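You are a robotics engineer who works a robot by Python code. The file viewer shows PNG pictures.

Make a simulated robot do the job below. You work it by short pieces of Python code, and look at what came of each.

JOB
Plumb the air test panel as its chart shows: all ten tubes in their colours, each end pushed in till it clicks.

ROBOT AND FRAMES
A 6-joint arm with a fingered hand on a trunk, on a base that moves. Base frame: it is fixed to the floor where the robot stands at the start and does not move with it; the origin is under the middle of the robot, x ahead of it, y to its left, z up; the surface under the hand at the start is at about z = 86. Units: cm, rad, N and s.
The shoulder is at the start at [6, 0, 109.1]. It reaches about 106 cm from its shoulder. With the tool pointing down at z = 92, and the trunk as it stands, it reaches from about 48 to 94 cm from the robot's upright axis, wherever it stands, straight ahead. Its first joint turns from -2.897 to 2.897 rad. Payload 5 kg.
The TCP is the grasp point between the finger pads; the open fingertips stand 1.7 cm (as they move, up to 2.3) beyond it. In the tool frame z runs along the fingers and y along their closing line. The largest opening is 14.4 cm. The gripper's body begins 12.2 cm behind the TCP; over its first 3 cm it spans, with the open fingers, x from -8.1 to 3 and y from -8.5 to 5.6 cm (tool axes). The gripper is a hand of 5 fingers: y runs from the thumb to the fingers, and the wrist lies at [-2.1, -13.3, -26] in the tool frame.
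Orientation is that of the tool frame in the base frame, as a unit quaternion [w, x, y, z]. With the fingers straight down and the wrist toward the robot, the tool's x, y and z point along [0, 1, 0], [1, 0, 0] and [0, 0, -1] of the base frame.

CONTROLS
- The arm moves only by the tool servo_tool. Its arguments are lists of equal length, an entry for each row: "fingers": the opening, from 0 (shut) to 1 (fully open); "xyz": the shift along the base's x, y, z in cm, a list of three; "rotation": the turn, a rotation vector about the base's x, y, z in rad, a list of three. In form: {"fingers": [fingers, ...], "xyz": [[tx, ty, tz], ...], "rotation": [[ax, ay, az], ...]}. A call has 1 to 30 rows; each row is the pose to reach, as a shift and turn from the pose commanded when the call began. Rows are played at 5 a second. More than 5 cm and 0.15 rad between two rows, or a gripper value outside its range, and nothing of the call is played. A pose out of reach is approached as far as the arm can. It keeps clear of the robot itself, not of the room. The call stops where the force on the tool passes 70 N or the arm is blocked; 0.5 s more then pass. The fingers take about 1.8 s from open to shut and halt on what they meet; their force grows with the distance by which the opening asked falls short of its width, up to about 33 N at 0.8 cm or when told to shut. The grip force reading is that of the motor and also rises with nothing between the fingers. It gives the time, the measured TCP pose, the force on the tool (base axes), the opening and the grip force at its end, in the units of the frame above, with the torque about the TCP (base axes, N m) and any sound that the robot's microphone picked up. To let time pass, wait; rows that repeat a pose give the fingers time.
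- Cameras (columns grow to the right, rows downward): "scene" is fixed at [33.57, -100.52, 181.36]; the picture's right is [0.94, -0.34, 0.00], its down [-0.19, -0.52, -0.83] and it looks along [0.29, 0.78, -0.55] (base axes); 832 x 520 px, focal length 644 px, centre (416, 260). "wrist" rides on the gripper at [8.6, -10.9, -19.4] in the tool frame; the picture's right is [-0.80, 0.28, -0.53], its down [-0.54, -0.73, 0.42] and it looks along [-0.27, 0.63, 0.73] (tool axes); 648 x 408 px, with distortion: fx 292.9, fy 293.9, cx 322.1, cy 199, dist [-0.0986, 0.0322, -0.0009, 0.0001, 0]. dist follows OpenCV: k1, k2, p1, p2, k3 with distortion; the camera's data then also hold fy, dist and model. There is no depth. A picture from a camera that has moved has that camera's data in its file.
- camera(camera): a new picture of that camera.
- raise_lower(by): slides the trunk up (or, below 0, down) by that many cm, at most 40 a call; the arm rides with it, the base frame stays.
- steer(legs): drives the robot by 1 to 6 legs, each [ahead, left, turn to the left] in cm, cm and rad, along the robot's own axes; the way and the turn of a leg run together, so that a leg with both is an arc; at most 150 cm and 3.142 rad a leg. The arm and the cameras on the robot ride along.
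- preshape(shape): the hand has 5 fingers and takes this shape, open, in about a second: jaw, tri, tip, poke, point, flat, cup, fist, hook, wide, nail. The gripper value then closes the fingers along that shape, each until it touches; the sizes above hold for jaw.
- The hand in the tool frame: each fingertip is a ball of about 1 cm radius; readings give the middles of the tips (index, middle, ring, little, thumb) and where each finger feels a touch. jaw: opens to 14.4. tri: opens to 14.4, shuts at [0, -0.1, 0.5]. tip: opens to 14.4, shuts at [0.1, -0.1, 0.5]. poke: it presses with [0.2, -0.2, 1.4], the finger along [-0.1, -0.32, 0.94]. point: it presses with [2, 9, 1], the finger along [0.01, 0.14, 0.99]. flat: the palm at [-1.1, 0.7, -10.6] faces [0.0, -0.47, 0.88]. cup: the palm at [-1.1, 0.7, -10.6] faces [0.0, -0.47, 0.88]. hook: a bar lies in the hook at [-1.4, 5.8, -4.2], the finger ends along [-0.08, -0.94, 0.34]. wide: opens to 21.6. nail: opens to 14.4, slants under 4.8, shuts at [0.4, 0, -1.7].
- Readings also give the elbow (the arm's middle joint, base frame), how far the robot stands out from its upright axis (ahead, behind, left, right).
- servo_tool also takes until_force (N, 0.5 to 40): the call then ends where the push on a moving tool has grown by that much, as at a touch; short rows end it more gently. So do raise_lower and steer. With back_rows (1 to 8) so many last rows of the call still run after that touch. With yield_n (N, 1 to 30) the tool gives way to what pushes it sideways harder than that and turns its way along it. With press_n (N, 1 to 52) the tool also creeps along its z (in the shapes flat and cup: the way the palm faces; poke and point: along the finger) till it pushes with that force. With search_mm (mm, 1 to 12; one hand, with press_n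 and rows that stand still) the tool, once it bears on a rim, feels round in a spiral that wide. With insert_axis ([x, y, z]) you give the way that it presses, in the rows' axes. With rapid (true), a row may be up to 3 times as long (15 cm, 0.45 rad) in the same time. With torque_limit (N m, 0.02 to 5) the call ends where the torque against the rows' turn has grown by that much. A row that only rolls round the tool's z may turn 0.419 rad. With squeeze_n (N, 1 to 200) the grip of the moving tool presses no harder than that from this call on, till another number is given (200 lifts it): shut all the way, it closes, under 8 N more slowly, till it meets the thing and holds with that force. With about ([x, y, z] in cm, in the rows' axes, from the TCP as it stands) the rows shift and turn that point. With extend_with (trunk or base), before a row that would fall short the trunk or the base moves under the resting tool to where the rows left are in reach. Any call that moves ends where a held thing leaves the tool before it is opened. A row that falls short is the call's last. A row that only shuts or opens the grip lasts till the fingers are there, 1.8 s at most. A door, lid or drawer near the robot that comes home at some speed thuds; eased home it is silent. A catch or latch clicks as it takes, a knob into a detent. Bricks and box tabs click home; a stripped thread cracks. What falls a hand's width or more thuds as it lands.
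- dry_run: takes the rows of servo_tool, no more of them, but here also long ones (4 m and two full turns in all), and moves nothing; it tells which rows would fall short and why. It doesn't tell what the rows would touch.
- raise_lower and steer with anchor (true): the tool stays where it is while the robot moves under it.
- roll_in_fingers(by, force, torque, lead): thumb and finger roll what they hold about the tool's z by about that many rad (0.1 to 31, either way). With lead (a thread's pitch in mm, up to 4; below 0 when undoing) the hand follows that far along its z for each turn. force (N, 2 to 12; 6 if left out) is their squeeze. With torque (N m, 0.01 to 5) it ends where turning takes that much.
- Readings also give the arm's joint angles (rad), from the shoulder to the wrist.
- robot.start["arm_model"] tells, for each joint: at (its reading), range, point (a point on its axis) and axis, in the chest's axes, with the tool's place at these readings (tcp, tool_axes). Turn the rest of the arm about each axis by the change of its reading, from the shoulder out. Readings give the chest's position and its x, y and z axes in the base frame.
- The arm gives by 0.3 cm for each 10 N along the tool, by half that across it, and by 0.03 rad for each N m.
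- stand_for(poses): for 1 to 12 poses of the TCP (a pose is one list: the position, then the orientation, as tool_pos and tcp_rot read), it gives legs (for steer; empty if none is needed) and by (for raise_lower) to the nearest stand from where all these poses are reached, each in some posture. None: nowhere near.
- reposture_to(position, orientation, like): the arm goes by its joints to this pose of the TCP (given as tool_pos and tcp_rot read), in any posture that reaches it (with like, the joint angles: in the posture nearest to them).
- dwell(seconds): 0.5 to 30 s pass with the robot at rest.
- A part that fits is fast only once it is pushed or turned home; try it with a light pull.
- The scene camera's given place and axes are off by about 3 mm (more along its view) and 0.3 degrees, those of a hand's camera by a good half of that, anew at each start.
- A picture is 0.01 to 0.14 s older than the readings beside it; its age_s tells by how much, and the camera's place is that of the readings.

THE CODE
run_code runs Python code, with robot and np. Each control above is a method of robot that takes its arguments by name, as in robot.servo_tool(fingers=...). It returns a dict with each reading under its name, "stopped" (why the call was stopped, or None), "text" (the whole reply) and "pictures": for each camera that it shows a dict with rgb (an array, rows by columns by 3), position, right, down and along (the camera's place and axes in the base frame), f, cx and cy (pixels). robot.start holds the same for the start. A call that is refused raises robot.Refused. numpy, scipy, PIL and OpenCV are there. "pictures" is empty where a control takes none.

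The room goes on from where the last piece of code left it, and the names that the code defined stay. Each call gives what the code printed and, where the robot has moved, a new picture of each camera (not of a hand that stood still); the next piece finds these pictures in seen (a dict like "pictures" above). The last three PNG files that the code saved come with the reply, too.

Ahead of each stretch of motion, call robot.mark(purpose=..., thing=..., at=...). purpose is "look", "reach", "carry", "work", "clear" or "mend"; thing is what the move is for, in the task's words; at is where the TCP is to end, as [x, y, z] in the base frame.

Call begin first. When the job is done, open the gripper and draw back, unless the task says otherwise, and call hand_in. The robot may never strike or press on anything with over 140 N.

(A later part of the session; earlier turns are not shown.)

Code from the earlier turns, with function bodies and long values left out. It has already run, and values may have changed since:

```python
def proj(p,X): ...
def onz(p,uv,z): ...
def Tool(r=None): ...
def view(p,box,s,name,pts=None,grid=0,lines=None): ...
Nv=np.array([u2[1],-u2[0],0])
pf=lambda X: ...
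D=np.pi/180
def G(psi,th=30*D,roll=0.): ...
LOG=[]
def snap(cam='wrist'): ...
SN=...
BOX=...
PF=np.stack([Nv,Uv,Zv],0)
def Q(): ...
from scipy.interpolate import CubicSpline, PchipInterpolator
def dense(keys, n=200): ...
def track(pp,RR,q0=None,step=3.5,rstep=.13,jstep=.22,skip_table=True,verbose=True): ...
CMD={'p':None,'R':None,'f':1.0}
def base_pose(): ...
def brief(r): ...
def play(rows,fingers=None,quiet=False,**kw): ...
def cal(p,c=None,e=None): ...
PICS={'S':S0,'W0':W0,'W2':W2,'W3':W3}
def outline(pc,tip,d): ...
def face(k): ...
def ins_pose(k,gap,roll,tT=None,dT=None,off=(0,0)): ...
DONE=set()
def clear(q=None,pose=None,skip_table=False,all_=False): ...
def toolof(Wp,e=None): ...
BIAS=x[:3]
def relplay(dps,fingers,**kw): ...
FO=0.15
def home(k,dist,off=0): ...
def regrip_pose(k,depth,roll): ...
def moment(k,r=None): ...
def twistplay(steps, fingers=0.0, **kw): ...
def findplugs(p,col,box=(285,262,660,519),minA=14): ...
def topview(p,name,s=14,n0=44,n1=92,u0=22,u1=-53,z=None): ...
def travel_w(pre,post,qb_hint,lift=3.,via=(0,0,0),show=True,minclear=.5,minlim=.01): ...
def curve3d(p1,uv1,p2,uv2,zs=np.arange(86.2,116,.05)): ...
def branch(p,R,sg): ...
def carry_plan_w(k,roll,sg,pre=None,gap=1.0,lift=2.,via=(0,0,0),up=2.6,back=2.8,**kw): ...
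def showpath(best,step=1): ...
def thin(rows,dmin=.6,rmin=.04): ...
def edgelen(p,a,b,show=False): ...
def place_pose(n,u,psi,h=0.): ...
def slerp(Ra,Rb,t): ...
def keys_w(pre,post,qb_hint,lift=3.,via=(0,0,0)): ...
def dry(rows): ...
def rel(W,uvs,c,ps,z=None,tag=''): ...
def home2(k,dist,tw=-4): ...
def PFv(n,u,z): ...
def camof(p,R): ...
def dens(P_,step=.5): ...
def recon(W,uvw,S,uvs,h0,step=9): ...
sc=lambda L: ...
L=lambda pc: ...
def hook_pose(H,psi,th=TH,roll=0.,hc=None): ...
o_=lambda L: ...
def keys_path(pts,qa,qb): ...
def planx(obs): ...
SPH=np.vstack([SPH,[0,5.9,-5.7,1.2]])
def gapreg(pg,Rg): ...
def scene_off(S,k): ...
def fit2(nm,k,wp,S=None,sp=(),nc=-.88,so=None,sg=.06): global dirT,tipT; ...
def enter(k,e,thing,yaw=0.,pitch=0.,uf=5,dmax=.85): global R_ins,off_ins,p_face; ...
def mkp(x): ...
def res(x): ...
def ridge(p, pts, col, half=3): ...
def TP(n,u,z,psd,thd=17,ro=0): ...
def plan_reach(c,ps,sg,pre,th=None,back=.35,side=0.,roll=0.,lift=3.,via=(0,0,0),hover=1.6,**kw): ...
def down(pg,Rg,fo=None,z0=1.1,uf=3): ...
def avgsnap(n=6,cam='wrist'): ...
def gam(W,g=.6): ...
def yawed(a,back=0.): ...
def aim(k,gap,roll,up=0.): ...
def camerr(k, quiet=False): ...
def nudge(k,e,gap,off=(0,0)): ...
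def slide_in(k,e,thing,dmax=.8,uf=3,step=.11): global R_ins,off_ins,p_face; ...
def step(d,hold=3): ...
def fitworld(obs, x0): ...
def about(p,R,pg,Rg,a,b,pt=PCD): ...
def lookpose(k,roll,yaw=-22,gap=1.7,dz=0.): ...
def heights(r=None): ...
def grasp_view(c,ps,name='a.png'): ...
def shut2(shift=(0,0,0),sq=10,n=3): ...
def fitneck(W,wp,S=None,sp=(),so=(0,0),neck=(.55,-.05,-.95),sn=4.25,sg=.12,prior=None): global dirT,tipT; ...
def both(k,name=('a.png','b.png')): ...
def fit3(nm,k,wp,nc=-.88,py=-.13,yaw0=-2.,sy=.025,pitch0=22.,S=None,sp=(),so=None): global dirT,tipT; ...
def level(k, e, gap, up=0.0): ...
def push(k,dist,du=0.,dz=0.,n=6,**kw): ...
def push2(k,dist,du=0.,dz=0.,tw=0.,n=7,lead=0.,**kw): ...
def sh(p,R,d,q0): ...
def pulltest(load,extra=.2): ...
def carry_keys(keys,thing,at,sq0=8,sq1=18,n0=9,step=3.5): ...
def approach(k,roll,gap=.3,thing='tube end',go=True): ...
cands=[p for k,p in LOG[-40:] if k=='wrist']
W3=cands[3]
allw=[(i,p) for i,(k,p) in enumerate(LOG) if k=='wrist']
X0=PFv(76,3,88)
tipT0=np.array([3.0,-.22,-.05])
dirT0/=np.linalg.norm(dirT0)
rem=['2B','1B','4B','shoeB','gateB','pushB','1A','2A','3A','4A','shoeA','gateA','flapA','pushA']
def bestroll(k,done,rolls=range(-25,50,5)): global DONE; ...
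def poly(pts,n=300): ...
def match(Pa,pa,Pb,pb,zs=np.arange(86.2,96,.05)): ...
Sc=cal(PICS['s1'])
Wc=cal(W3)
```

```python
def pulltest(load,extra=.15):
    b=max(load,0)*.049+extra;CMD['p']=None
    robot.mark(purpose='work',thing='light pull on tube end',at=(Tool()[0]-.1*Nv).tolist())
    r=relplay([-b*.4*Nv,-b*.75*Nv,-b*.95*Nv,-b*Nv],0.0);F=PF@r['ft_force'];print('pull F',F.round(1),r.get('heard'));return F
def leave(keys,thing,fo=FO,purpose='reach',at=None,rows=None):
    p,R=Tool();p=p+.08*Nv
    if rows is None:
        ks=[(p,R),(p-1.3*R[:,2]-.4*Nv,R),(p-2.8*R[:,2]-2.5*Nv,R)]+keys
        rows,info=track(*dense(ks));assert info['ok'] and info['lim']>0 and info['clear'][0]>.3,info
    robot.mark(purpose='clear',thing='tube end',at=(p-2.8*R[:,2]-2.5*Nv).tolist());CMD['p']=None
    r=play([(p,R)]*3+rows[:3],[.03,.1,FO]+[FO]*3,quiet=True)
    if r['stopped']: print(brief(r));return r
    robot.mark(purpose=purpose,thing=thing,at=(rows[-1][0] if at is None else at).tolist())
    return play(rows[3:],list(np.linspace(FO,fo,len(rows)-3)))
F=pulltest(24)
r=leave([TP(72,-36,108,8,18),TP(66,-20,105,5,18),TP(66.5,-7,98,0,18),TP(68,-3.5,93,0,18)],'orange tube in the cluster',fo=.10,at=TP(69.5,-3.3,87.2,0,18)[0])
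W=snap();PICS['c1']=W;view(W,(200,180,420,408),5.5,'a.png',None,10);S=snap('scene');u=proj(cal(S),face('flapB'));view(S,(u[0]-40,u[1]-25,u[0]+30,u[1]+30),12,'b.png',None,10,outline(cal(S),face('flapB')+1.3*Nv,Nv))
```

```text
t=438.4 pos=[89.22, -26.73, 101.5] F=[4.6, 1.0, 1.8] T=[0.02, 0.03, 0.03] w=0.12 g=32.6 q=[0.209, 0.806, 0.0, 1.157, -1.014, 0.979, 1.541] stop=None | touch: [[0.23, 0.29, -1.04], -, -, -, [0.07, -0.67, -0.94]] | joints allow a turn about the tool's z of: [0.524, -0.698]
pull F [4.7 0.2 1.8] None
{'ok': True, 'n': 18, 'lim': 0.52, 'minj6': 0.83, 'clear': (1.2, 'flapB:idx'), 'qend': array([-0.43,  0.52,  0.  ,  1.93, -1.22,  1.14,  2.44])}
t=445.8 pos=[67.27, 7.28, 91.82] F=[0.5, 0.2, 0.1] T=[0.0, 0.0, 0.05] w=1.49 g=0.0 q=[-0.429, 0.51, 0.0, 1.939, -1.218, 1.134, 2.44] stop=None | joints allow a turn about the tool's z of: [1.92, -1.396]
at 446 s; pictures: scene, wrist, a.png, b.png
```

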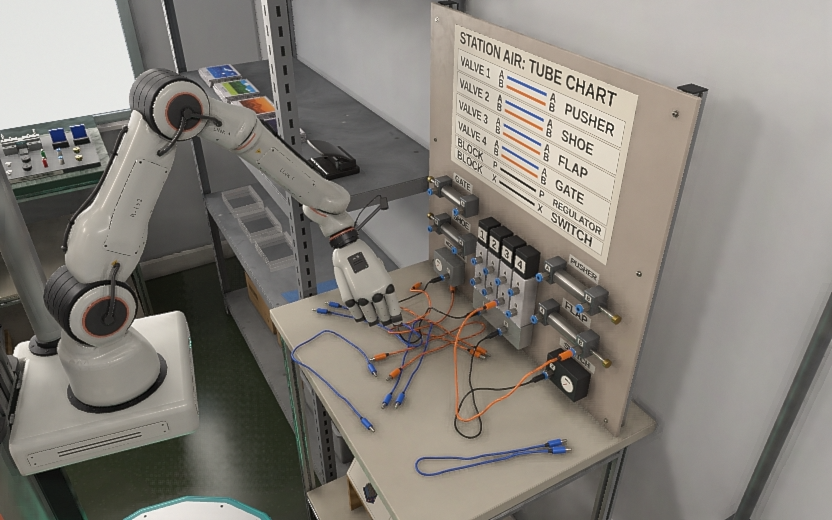

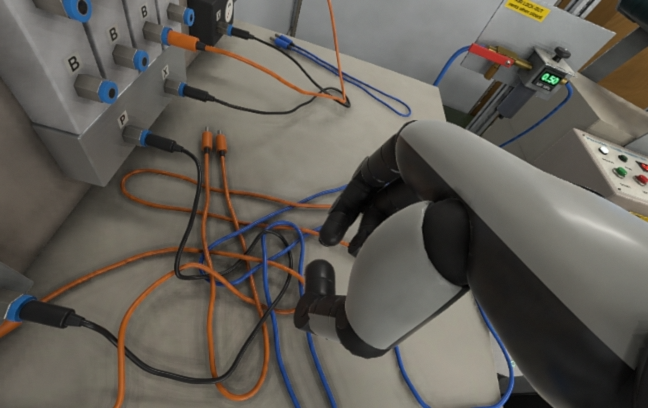

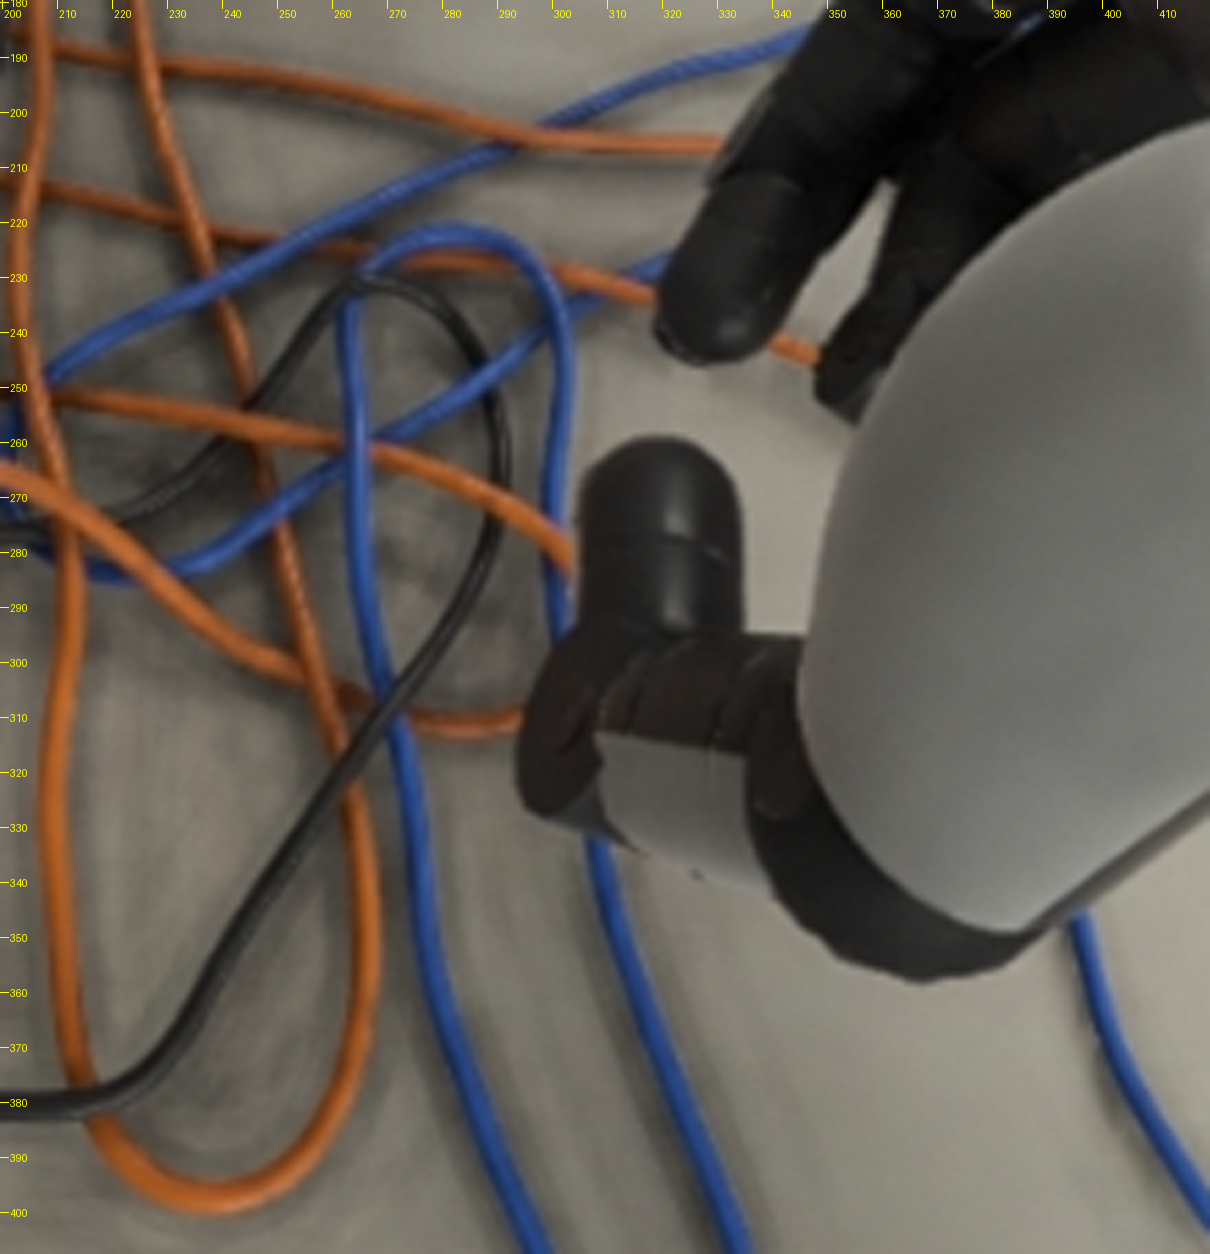

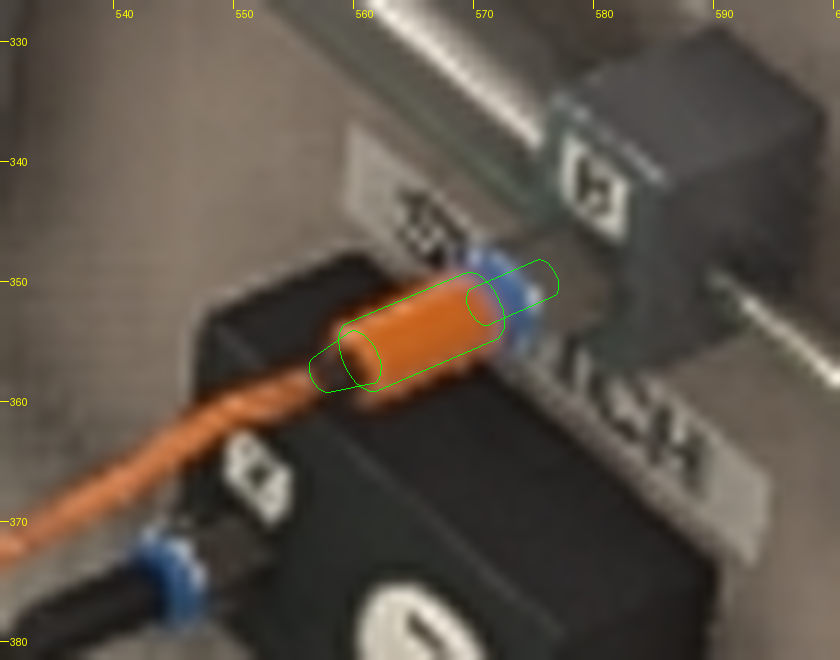

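```python
Wc=cal(PICS['c1']);zs=np.arange(86.2,90.5,.05)
print('O12 upper strand');A=match(Wc,[(212,251.5),(230,254),(245,256.5),(258,259.5),(270,262.5),(280,266),(290,271),(298,276.5),(303,281)],Sc,[(447,314),(440,320),(433,323),(420,327),(410,330),(400,331.5),(392,332),(388,331)],zs)
print('O12 lower strand');match(Wc,[(212,272),(222,281),(236,293),(250,301),(278,311),(292,310.5)],Sc,[(428,311),(423,316),(414,320),(402,324),(392,328),(388,331)],zs)
print('B34 lower');match(Wc,[(283,222),(296,228),(302,245),(300.5,265),(301,290),(309,335),(318,368)],Sc,[(419,336),(421.5,341),(416,345.5),(409,345),(401,339),(394,333),(385,328),(372,323),(355,319)],zs)
print('B34 upper');match(Wc,[(263,236),(264,260),(265,285),(272,315),(277,350),(285,380)],Sc,[(419,336),(412,330),(404,325),(394,321),(380,318),(360,313)],zs)
print('K bottom');match(Wc,[(245,255),(262,233),(280,236),(290,255),(288,282),(270,308),(250,335),(232,368),(215,380)],Sc,[(419,324),(419,331),(420,337),(414,342),(408,342.5),(401,338),(397,330),(395,315),(393.5,305),(400,301),(421,291)],zs)
print('O56 apex');match(Wc,[(211,300),(209,340),(212,372),(222,391),(237,397),(254,390),(264,368),(266,345),(262,320)],Sc,[(422,317.5),(410,311),(398,306),(390,306),(384,309),(384,313),(389,318),(396,321)],zs)
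```

```text
O12 upper strand
(212, 251.5) [76.8 -4.6 86.7] err 0.1 range 86.5..86.9
(230, 254) [75.1 -4.7 86.9] err 0.1 range 86.7..87.1
(245, 256.5) [73.7 -4.7 87.1] err 0.1 range 86.8..87.3
(258, 259.5) [72.5 -4.7 87.1] err 0.1 range 86.9..87.3
(270, 262.5) [71.4 -4.7 87.2] err 0.1 range 87.0..87.4
(280, 266) [70.4 -4.5 87.3] err 0.1 range 87.1..87.5
(290, 271) [69.4 -4.3 87.4] err 0.1 range 87.1..87.6
(298, 276.5) [68.6 -3.9 87.4] err 0.1 range 87.1..87.6
(303, 281) [68.  -3.6 87.3] err 0.1 range 87.1..87.5
O12 lower strand
(212, 272) [76.  -2.4 87.7] err 0.1 range 87.4..87.9
(222, 281) [75.  -2.  87.2] err 0.1 range 86.9..87.4
(236, 293) [73.6 -1.4 86.6] err 0.1 range 86.4..86.9
(250, 301) [72.2 -1.1 86.4] err 0.1 range 86.2..86.6
(278, 311) [69.6 -0.8 86.2] err 0.1 range 86.2..86.4
(292, 310.5) [68.4 -1.1 86.2] err 0.1 range 86.2..86.5
B34 lower
(283, 222) [71.1 -9.6 86.7] err 0.1 range 86.5..86.9
(296, 228) [69.6 -9.2 86.8] err 0.2 range 86.6..87.0
(302, 245) [68.7 -7.5 86.8] err 0.0 range 86.5..87.1
(300.5, 265) [68.4 -5.4 86.8] err 0.0 range 86.5..87.1
(301, 290) [68.  -2.9 86.8] err 0.1 range 86.6..87.1
(309, 335) [66.6  0.8 86.6] err 0.1 range 86.4..86.9
(318, 368) [65.4  3.2 86.4] err 0.1 range 86.2..86.6
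B34 upper
(263, 236) [72.6 -7.3 86.9] err 0.7 range 86.6..87.4
(264, 260) [71.9 -4.8 87.2] err 0.0 range 86.9..87.5
(265, 285) [71.3 -2.5 87.2] err 0.1 range 86.9..87.5
(272, 315) [70.1 -0.1 87.1] err 0.0 range 86.9..87.4
(277, 350) [69.   2.4 86.4] err 0.0 range 86.2..86.7
(285, 380) [67.9  4.5 86.2] err 0.7 range 86.2..86.4
K bottom
(245, 255) [73.8 -5.  86.7] err 0.1 range 86.2..87.5
(262, 233) [72.8 -6.8 88.5] err 0.1 range 86.9..89.2
(280, 236) [71.  -8.1 86.4] err 0.1 range 86.2..86.6
(290, 255) [69.6 -6.4 86.2] err 1.3 range 86.2..86.4
(288, 282) [69.2 -3.6 86.2] err 0.3 range 86.2..87.1
(270, 308) [70.4 -0.9 86.2] err 1.1 range 86.2..90.4
(250, 335) [71.6  2.4 90.2] err 0.2 range 86.2..90.4
(232, 368) [72.2  4.5 87.8] err 0.1 range 86.2..88.5
(215, 380) [73.2  5.4 87.6] err 0.0 range 87.3..87.9
O56 apex
(211, 300) [75.3 -0.1 87.5] err 0.0 range 87.2..87.8
(209, 340) [74.5  2.8 87.3] err 0.1 range 86.9..87.6
(212, 372) [73.6  4.9 86.9] err 0.1 range 86.6..87.2
(222, 391) [72.5  6.  86.6] err 0.1 range 86.3..86.9
(237, 397) [71.3  6.2 86.7] err 0.1 range 86.4..87.0
(254, 390) [70.2  5.6 86.7] err 0.0 range 86.2..87.4
(264, 368) [70.   4.1 88.5] err 0.1 range 86.2..88.8
(266, 345) [70.3  2.7 89.6] err 0.1 range 86.2..89.9
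(262, 320) [71.   1.2 90.4] err 0.1 range 86.4..90.4
at 446 s; pictures: none, as the robot has not moved
```

```python
PB=np.array([.35,-.1,-1.7])
def TB(n,u,z,psd,thd=18,ro=0):
    R=G(psd*D,thd*D,ro*D);return PFv(n,u,z)-R@PB-BIAS,R
p,R=base_pose();pg,Rg=TB(70.0,-4.4,87.5,-3,16)
rows,info=track(*dense([(p,R),(pg+[0,0,2.6],Rg),(pg+[0,0,1.],Rg)]),step=1.8)
r=play(rows,.10,quiet=True)
r=play([(pg+[0,0,z],Rg) for z in (.7,.45,.2,0,-.1)],.10,until_force=2.5);print(heights(),r['fingertips'])
W=snap();T=toolof(W);view(W,(260,210,370,300),11,'a.png',{'PB':proj(cal(W),T[0]+T[1]@PB)},10,[proj(cal(W),np.array(A))]);print(pf(T[0]+T[1]@PB))
```

```text
{'ok': True, 'n': 6, 'lim': 0.56, 'minj6': 1.14, 'clear': (2.5, 'table:thb2'), 'qend': array([-0.4 ,  0.68,  0.  ,  1.8 , -1.19,  1.14,  2.44])}
t=448.9 pos=[69.41, 6.68, 85.91] F=[0.7, -0.6, 2.0] T=[0.0, -0.04, -0.01] w=1.45 g=0.1 q=[-0.398, 0.689, 0.0, 1.808, -1.196, 1.121, 2.464] stop=stopped in row 5: the force on the tool changed by as much as was asked; the commanded pose now lies on the row's line, as far along as the tool got | joints allow a turn about the tool's z of: [1.745, -1.396] | stopped in row 5: the force on the tool changed by as much as was asked; the commanded pose now lies on the row's line, as far along as the tool got
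[1.49, 1.51] [[0.38, 1.81, -1.64], [-1.25, -0.49, -6.69], [-3.5, -1.03, -7.82], [-5.14, -1.16, -8.83], [0.27, -1.79, -1.68]]
[69.6  -4.62 87.83]
at 449 s; pictures: scene, wrist, a.png
```

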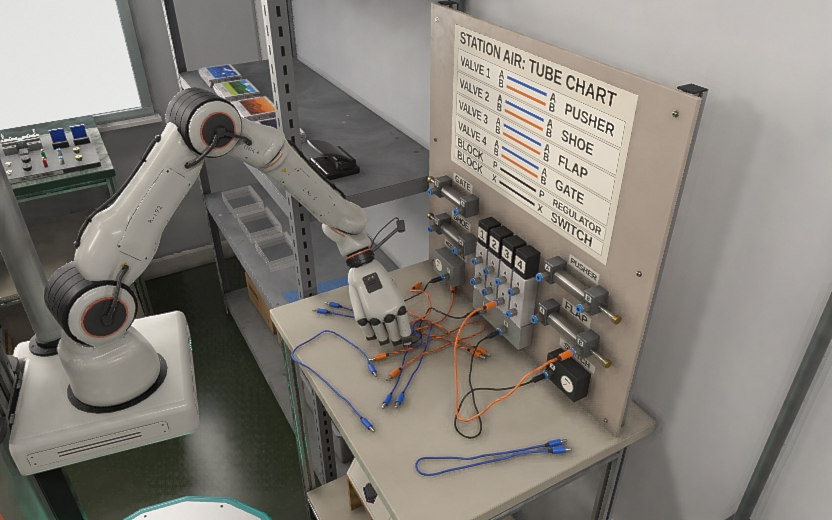

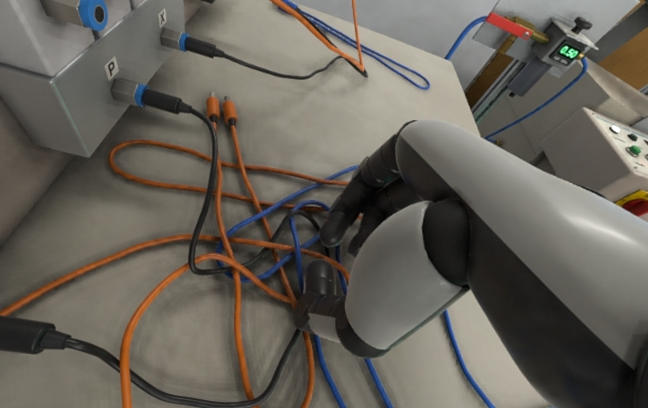

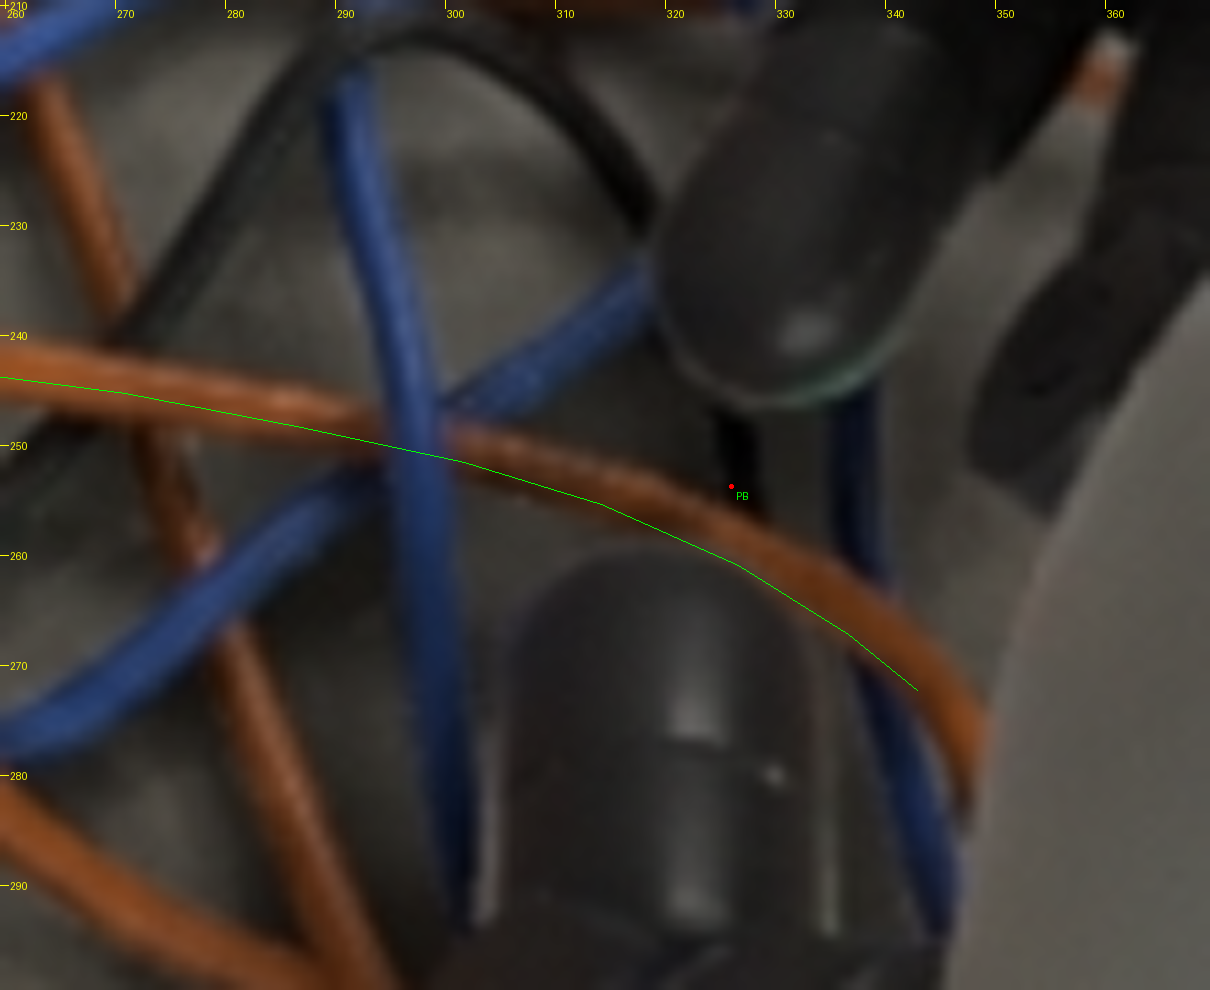

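```python
pg,Rg=TB(70.15,-4.3,87.35,-3,16,8);p,R=Tool();CMD['p']=None
mid=(.5*(p+pg),slerp(R,Rg,.5)) if False else None
r=play([TB(70.1,-4.35,87.55,-3,16,5),(pg,Rg),(pg,Rg),(pg,Rg),(pg,Rg)],[.10,.10,0,0,0],squeeze_n=12);print(heights(),r['fingertips'])
W=snap();T=toolof(W);view(W,(260,210,370,300),11,'a.png',{'PB':proj(cal(W),T[0]+T[1]@PB)},10);print(pf(T[0]+T[1]@PB))
```

```text
t=452.5 pos=[69.86, 7.22, 85.98] F=[-1.7, -2.6, 7.4] T=[-0.17, -0.03, -0.06] w=0.24 g=11.9 q=[-0.346, 0.641, 0.0, 1.845, -1.077, 0.965, 2.45] stop=None | mean force: [-1.78, -2.83, 8.16] | joints allow a turn about the tool's z of: [2.094, -1.222]
[1.46, 1.77] [[0.5, 1.56, -1.74], [-1.28, -0.6, -7.32], [-3.55, -1.0, -8.34], [-5.09, -1.13, -9.28], [0.38, -0.34, -1.82]]
[70.15 -4.46 87.74]
at 452 s; pictures: scene, wrist, a.png
```

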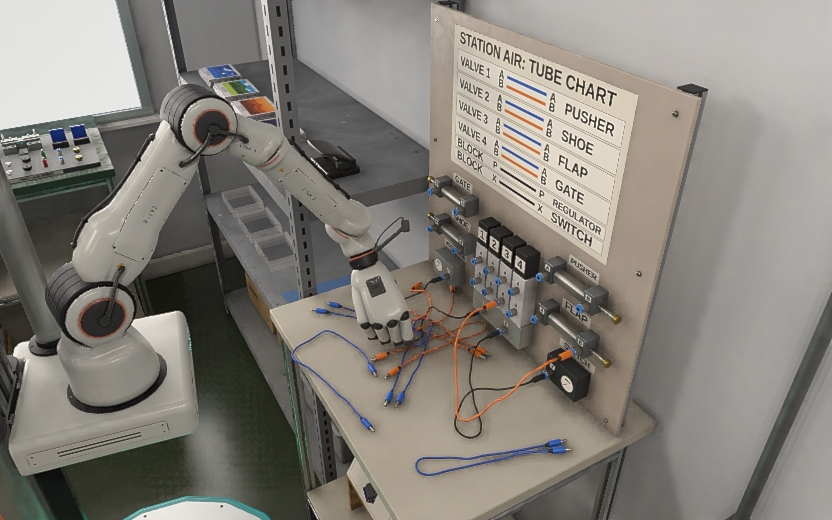

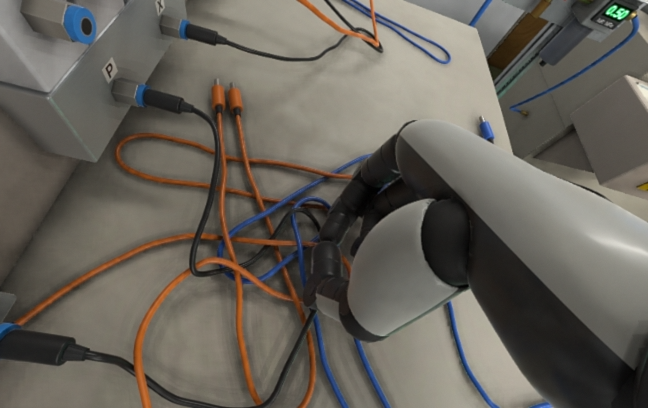

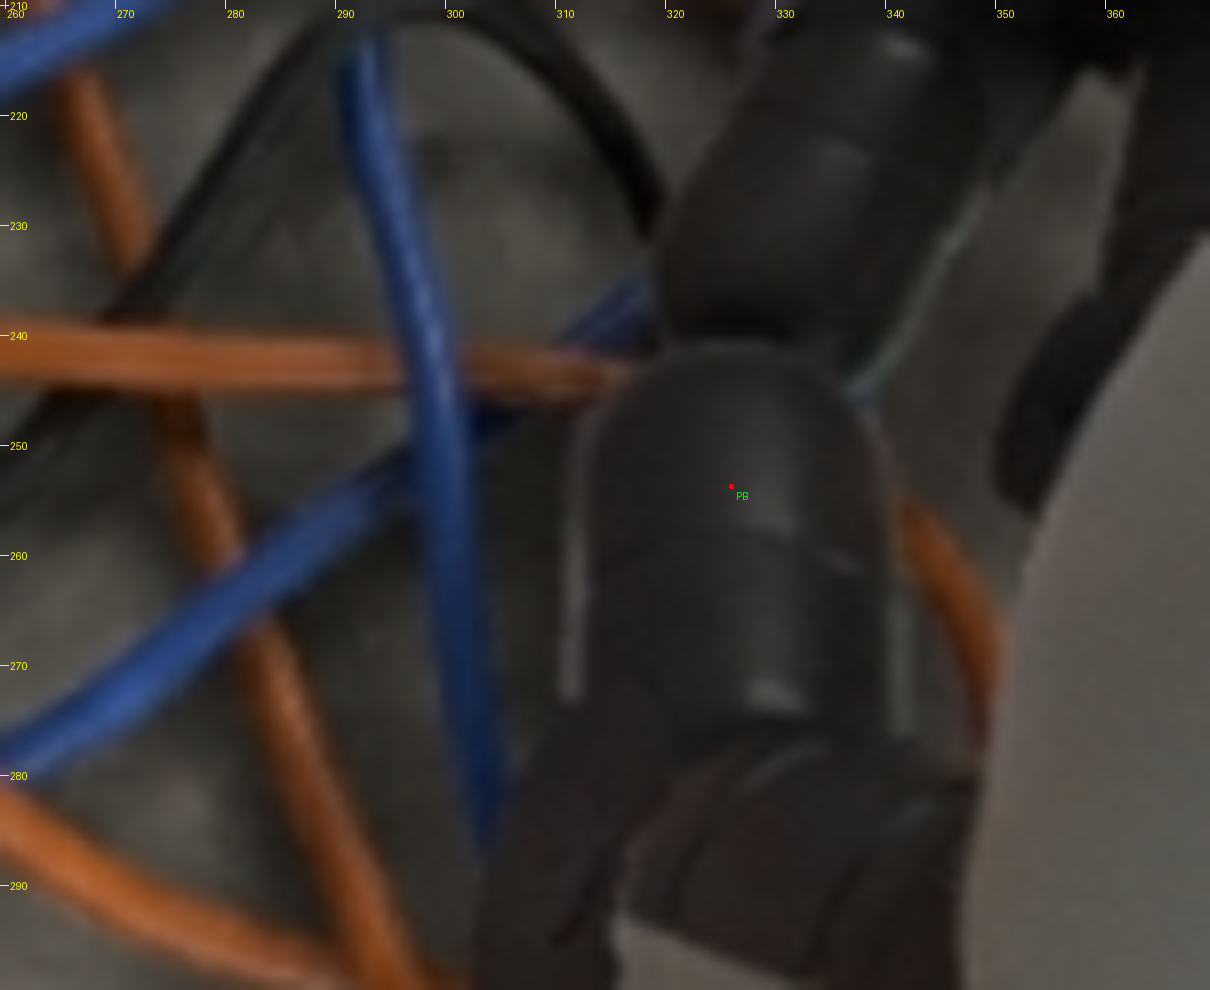

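```python
robot.mark(purpose='work',thing='pull orange tube out of the cluster',at=TB(58,-8,128,0,16,0)[0].tolist())
CMD['p']=None;r=relplay([[0,0,.3],[0,0,.8],[-.2,0,1.6],[-.5,0,2.5],[-.7,0,3.2]],0.0);print(heights(),r['fingertips'])
W=snap();T=toolof(W);view(W,(240,200,390,320),8,'a.png',{'PB':proj(cal(W),T[0]+T[1]@PB)},10)
```

```text
t=454.0 pos=[69.3, 7.45, 88.74] F=[0.3, 0.1, -1.4] T=[0.0, 0.01, -0.02] w=0.05 g=11.3 q=[-0.349, 0.569, 0.0, 1.873, -1.052, 0.998, 2.393] stop=None | joints allow a turn about the tool's z of: [2.094, -1.222]
[4.11, 4.49] [[0.43, 1.6, -1.66], [-1.21, -0.29, -8.31], [-3.49, -0.69, -9.32], [-5.17, -0.81, -10.01], [0.31, -0.23, -1.82]]
at 454 s; pictures: scene, wrist, a.png
```

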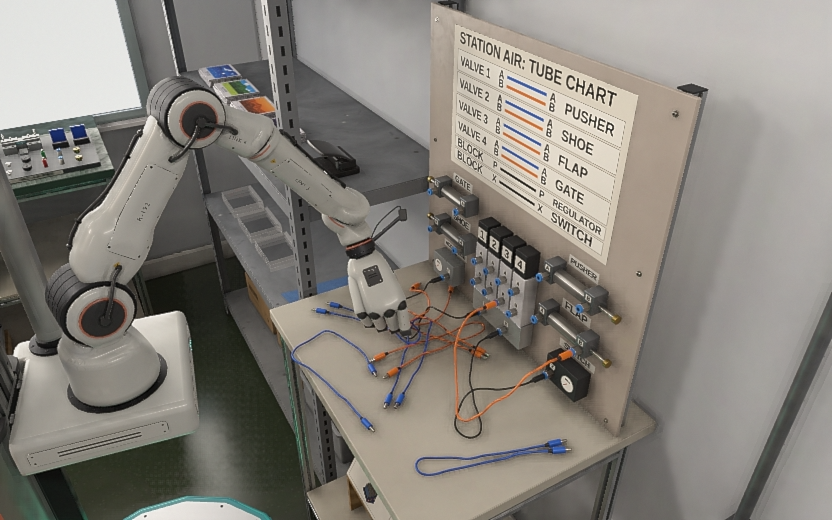

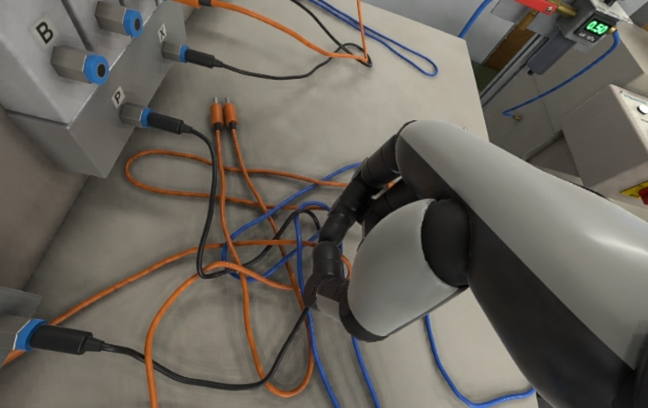

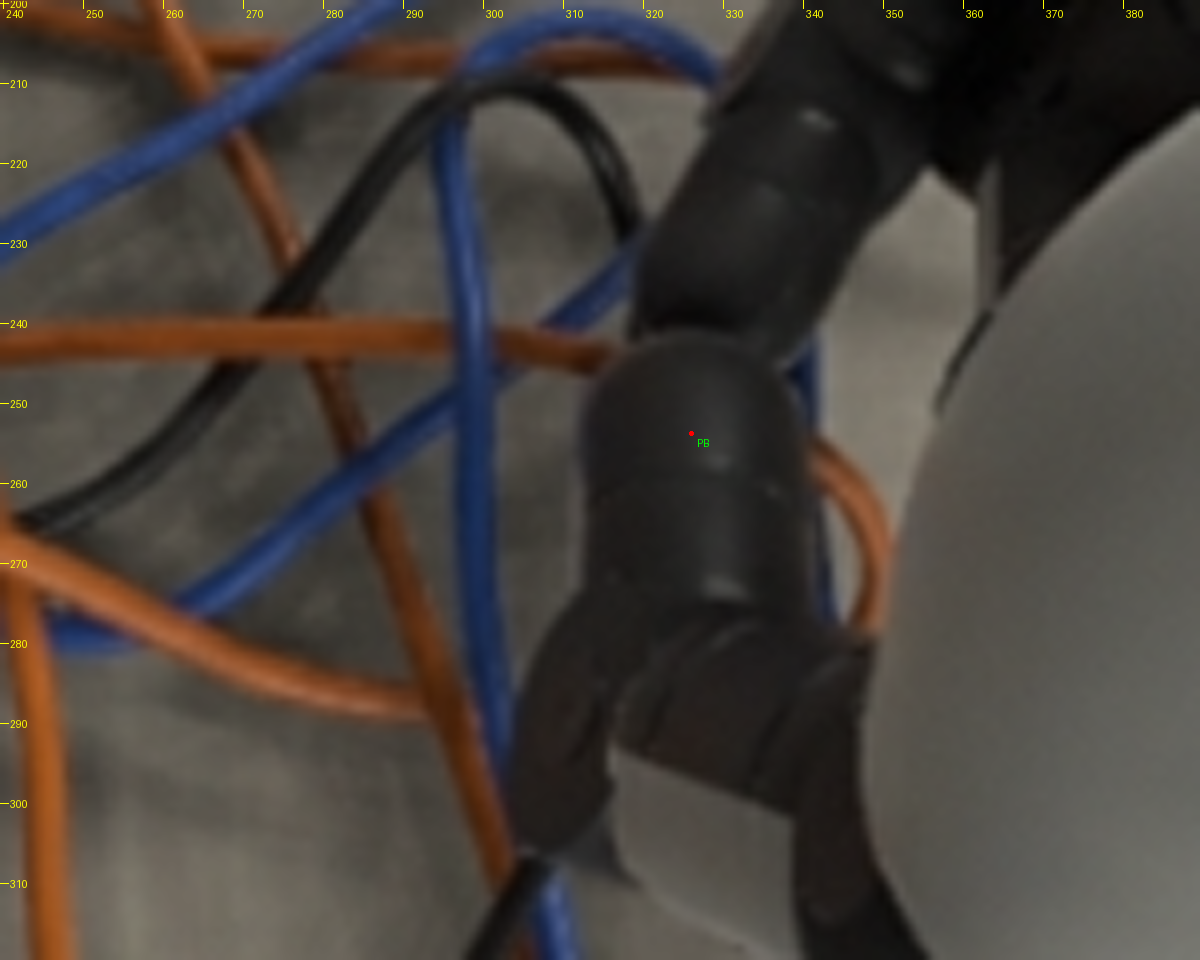

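```python
p,R=Tool();keys=[(p,R),TB(66.5,-4.5,95,-3,12,8),TB(62,-5,103,-3,5,8)]
rows,info=track(*dense(keys),step=1.5)
r=play(rows,0.0,until_force=6)
S=snap('scene');view(S,(300,230,520,430),6,'s.png',None,20);W=snap();view(W,(120,180,420,408),4.4,'a.png',None,20)
```

```text
{'ok': True, 'n': 12, 'lim': 0.6, 'minj6': 1.0, 'clear': (4.7, 'table:idx2'), 'qend': array([-0.32,  0.25,  0.  ,  1.94, -0.93,  1.35,  1.88])}
t=460.4 pos=[61.55, 5.23, 101.27] F=[-0.2, -0.6, -0.8] T=[0.01, -0.02, 0.01] w=0.04 g=11.5 q=[-0.318, 0.255, 0.0, 1.936, -0.929, 1.351, 1.878] stop=None | joints allow a turn about the tool's z of: [2.269, -1.396]
at 462 s; pictures: scene, wrist, s.png, a.png
```

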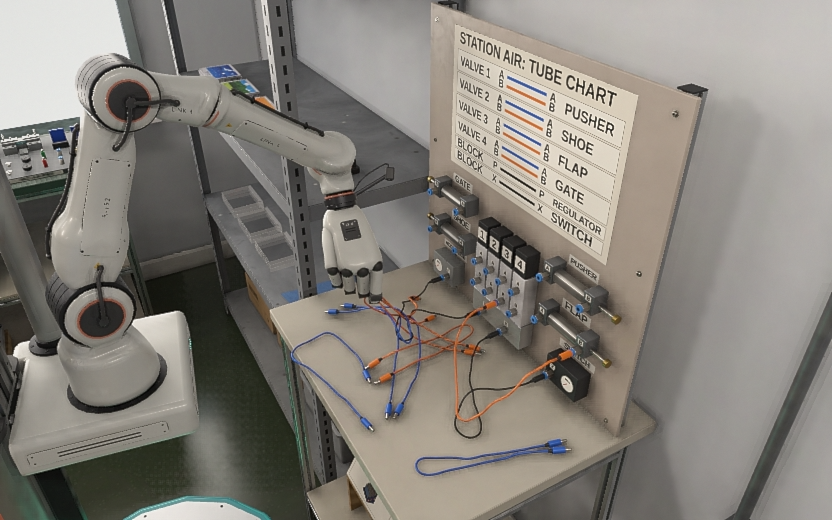

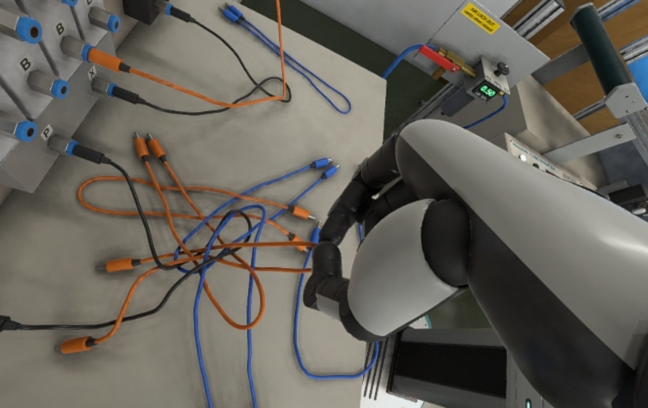

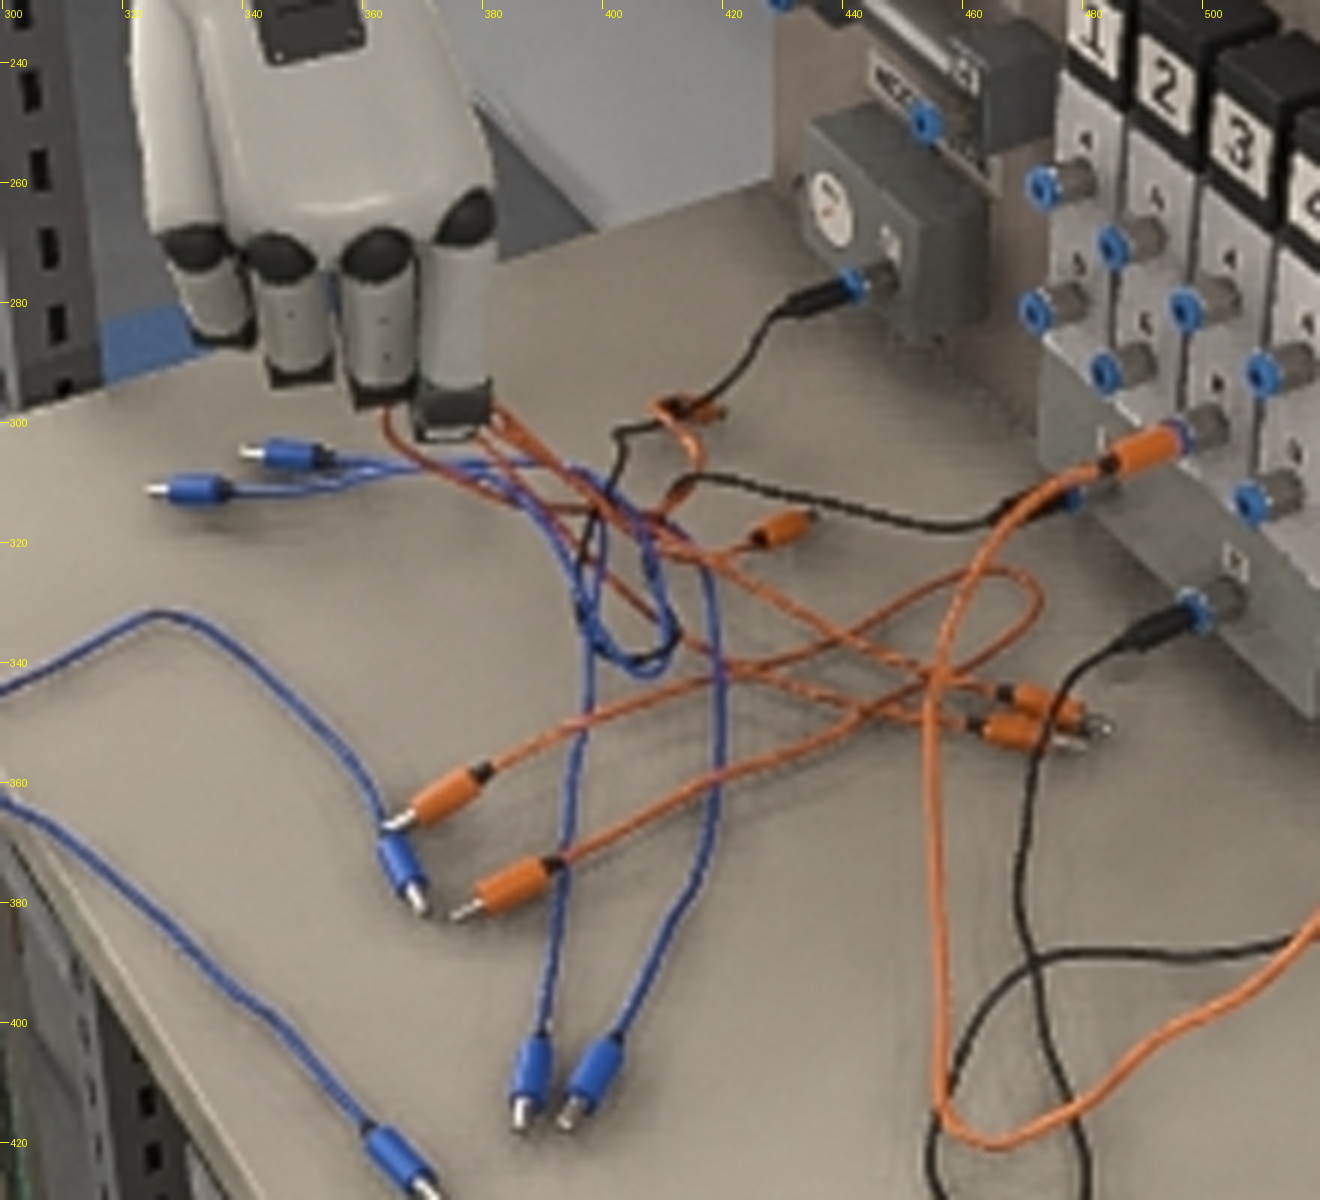

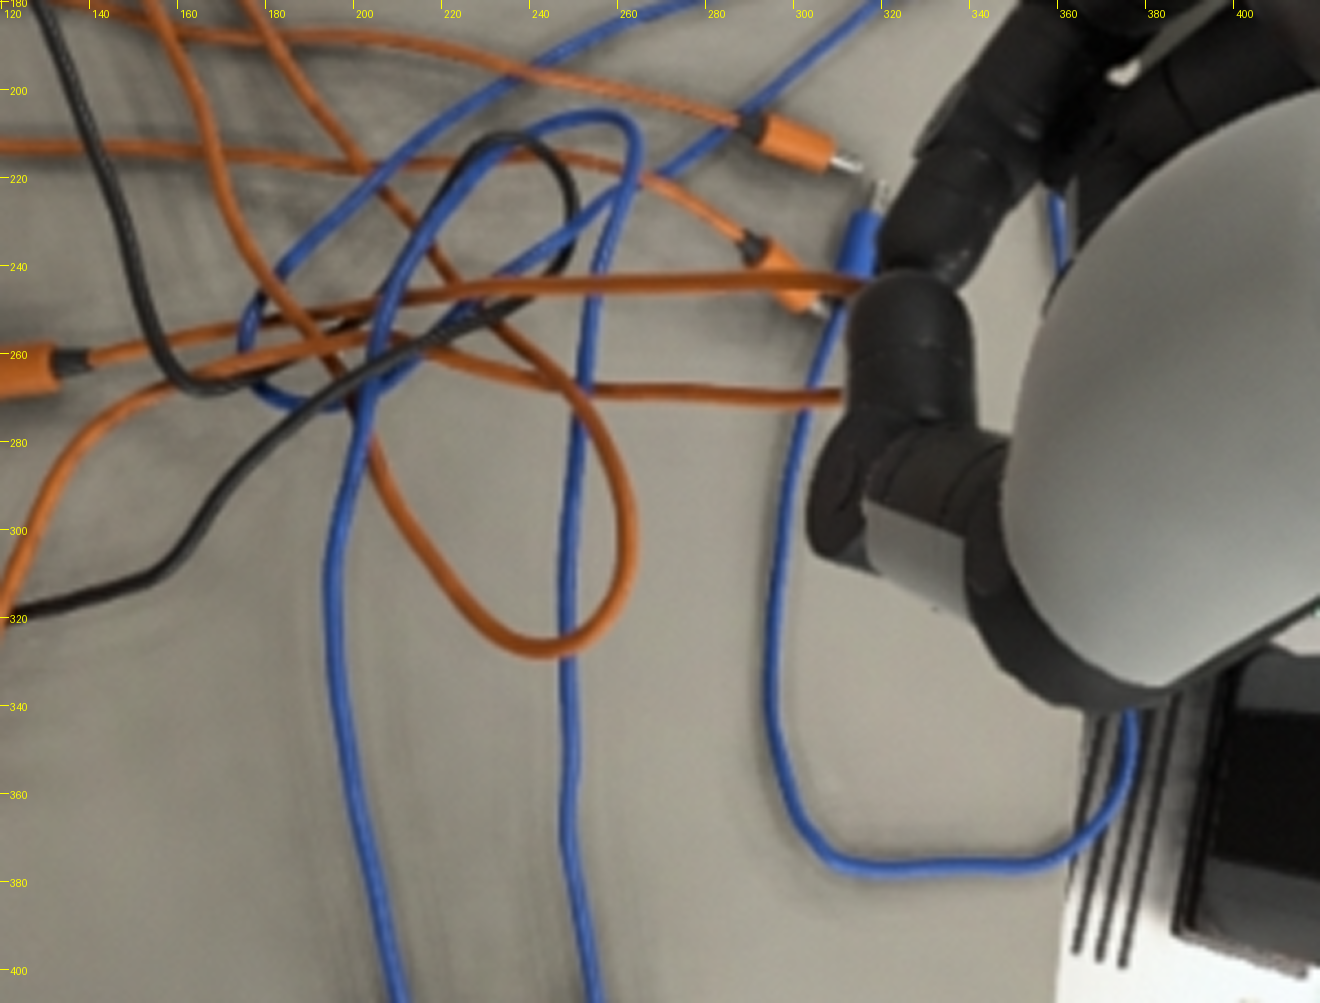

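```python
p,R=base_pose();keys=[(p,R),TB(59,-5.5,109,-3,3,8),TB(55,-6,115,-3,3,8)]
rows,info=track(*dense(keys),step=1.5)
r=play(rows,0.0,until_force=6)
S=snap('scene');view(S,(300,210,520,430),5.5,'s.png',None,20);W=snap();view(W,(100,180,400,408),4.4,'a.png',None,20)
```

```text
{'ok': True, 'n': 12, 'lim': 0.59, 'minj6': 1.35, 'clear': (11.6, 'post:wrist'), 'qend': array([-0.32, -0.04,  0.  ,  1.98, -1.  ,  1.66,  1.6 ])}
t=467.8 pos=[54.72, 3.06, 113.26] F=[1.0, 1.2, -1.9] T=[-0.01, 0.03, 0.01] w=0.02 g=11.4 q=[-0.316, -0.04, 0.0, 1.97, -1.004, 1.676, 1.585] stop=None | joints allow a turn about the tool's z of: [2.269, -1.396]
at 468 s; pictures: scene, wrist, s.png, a.png
```

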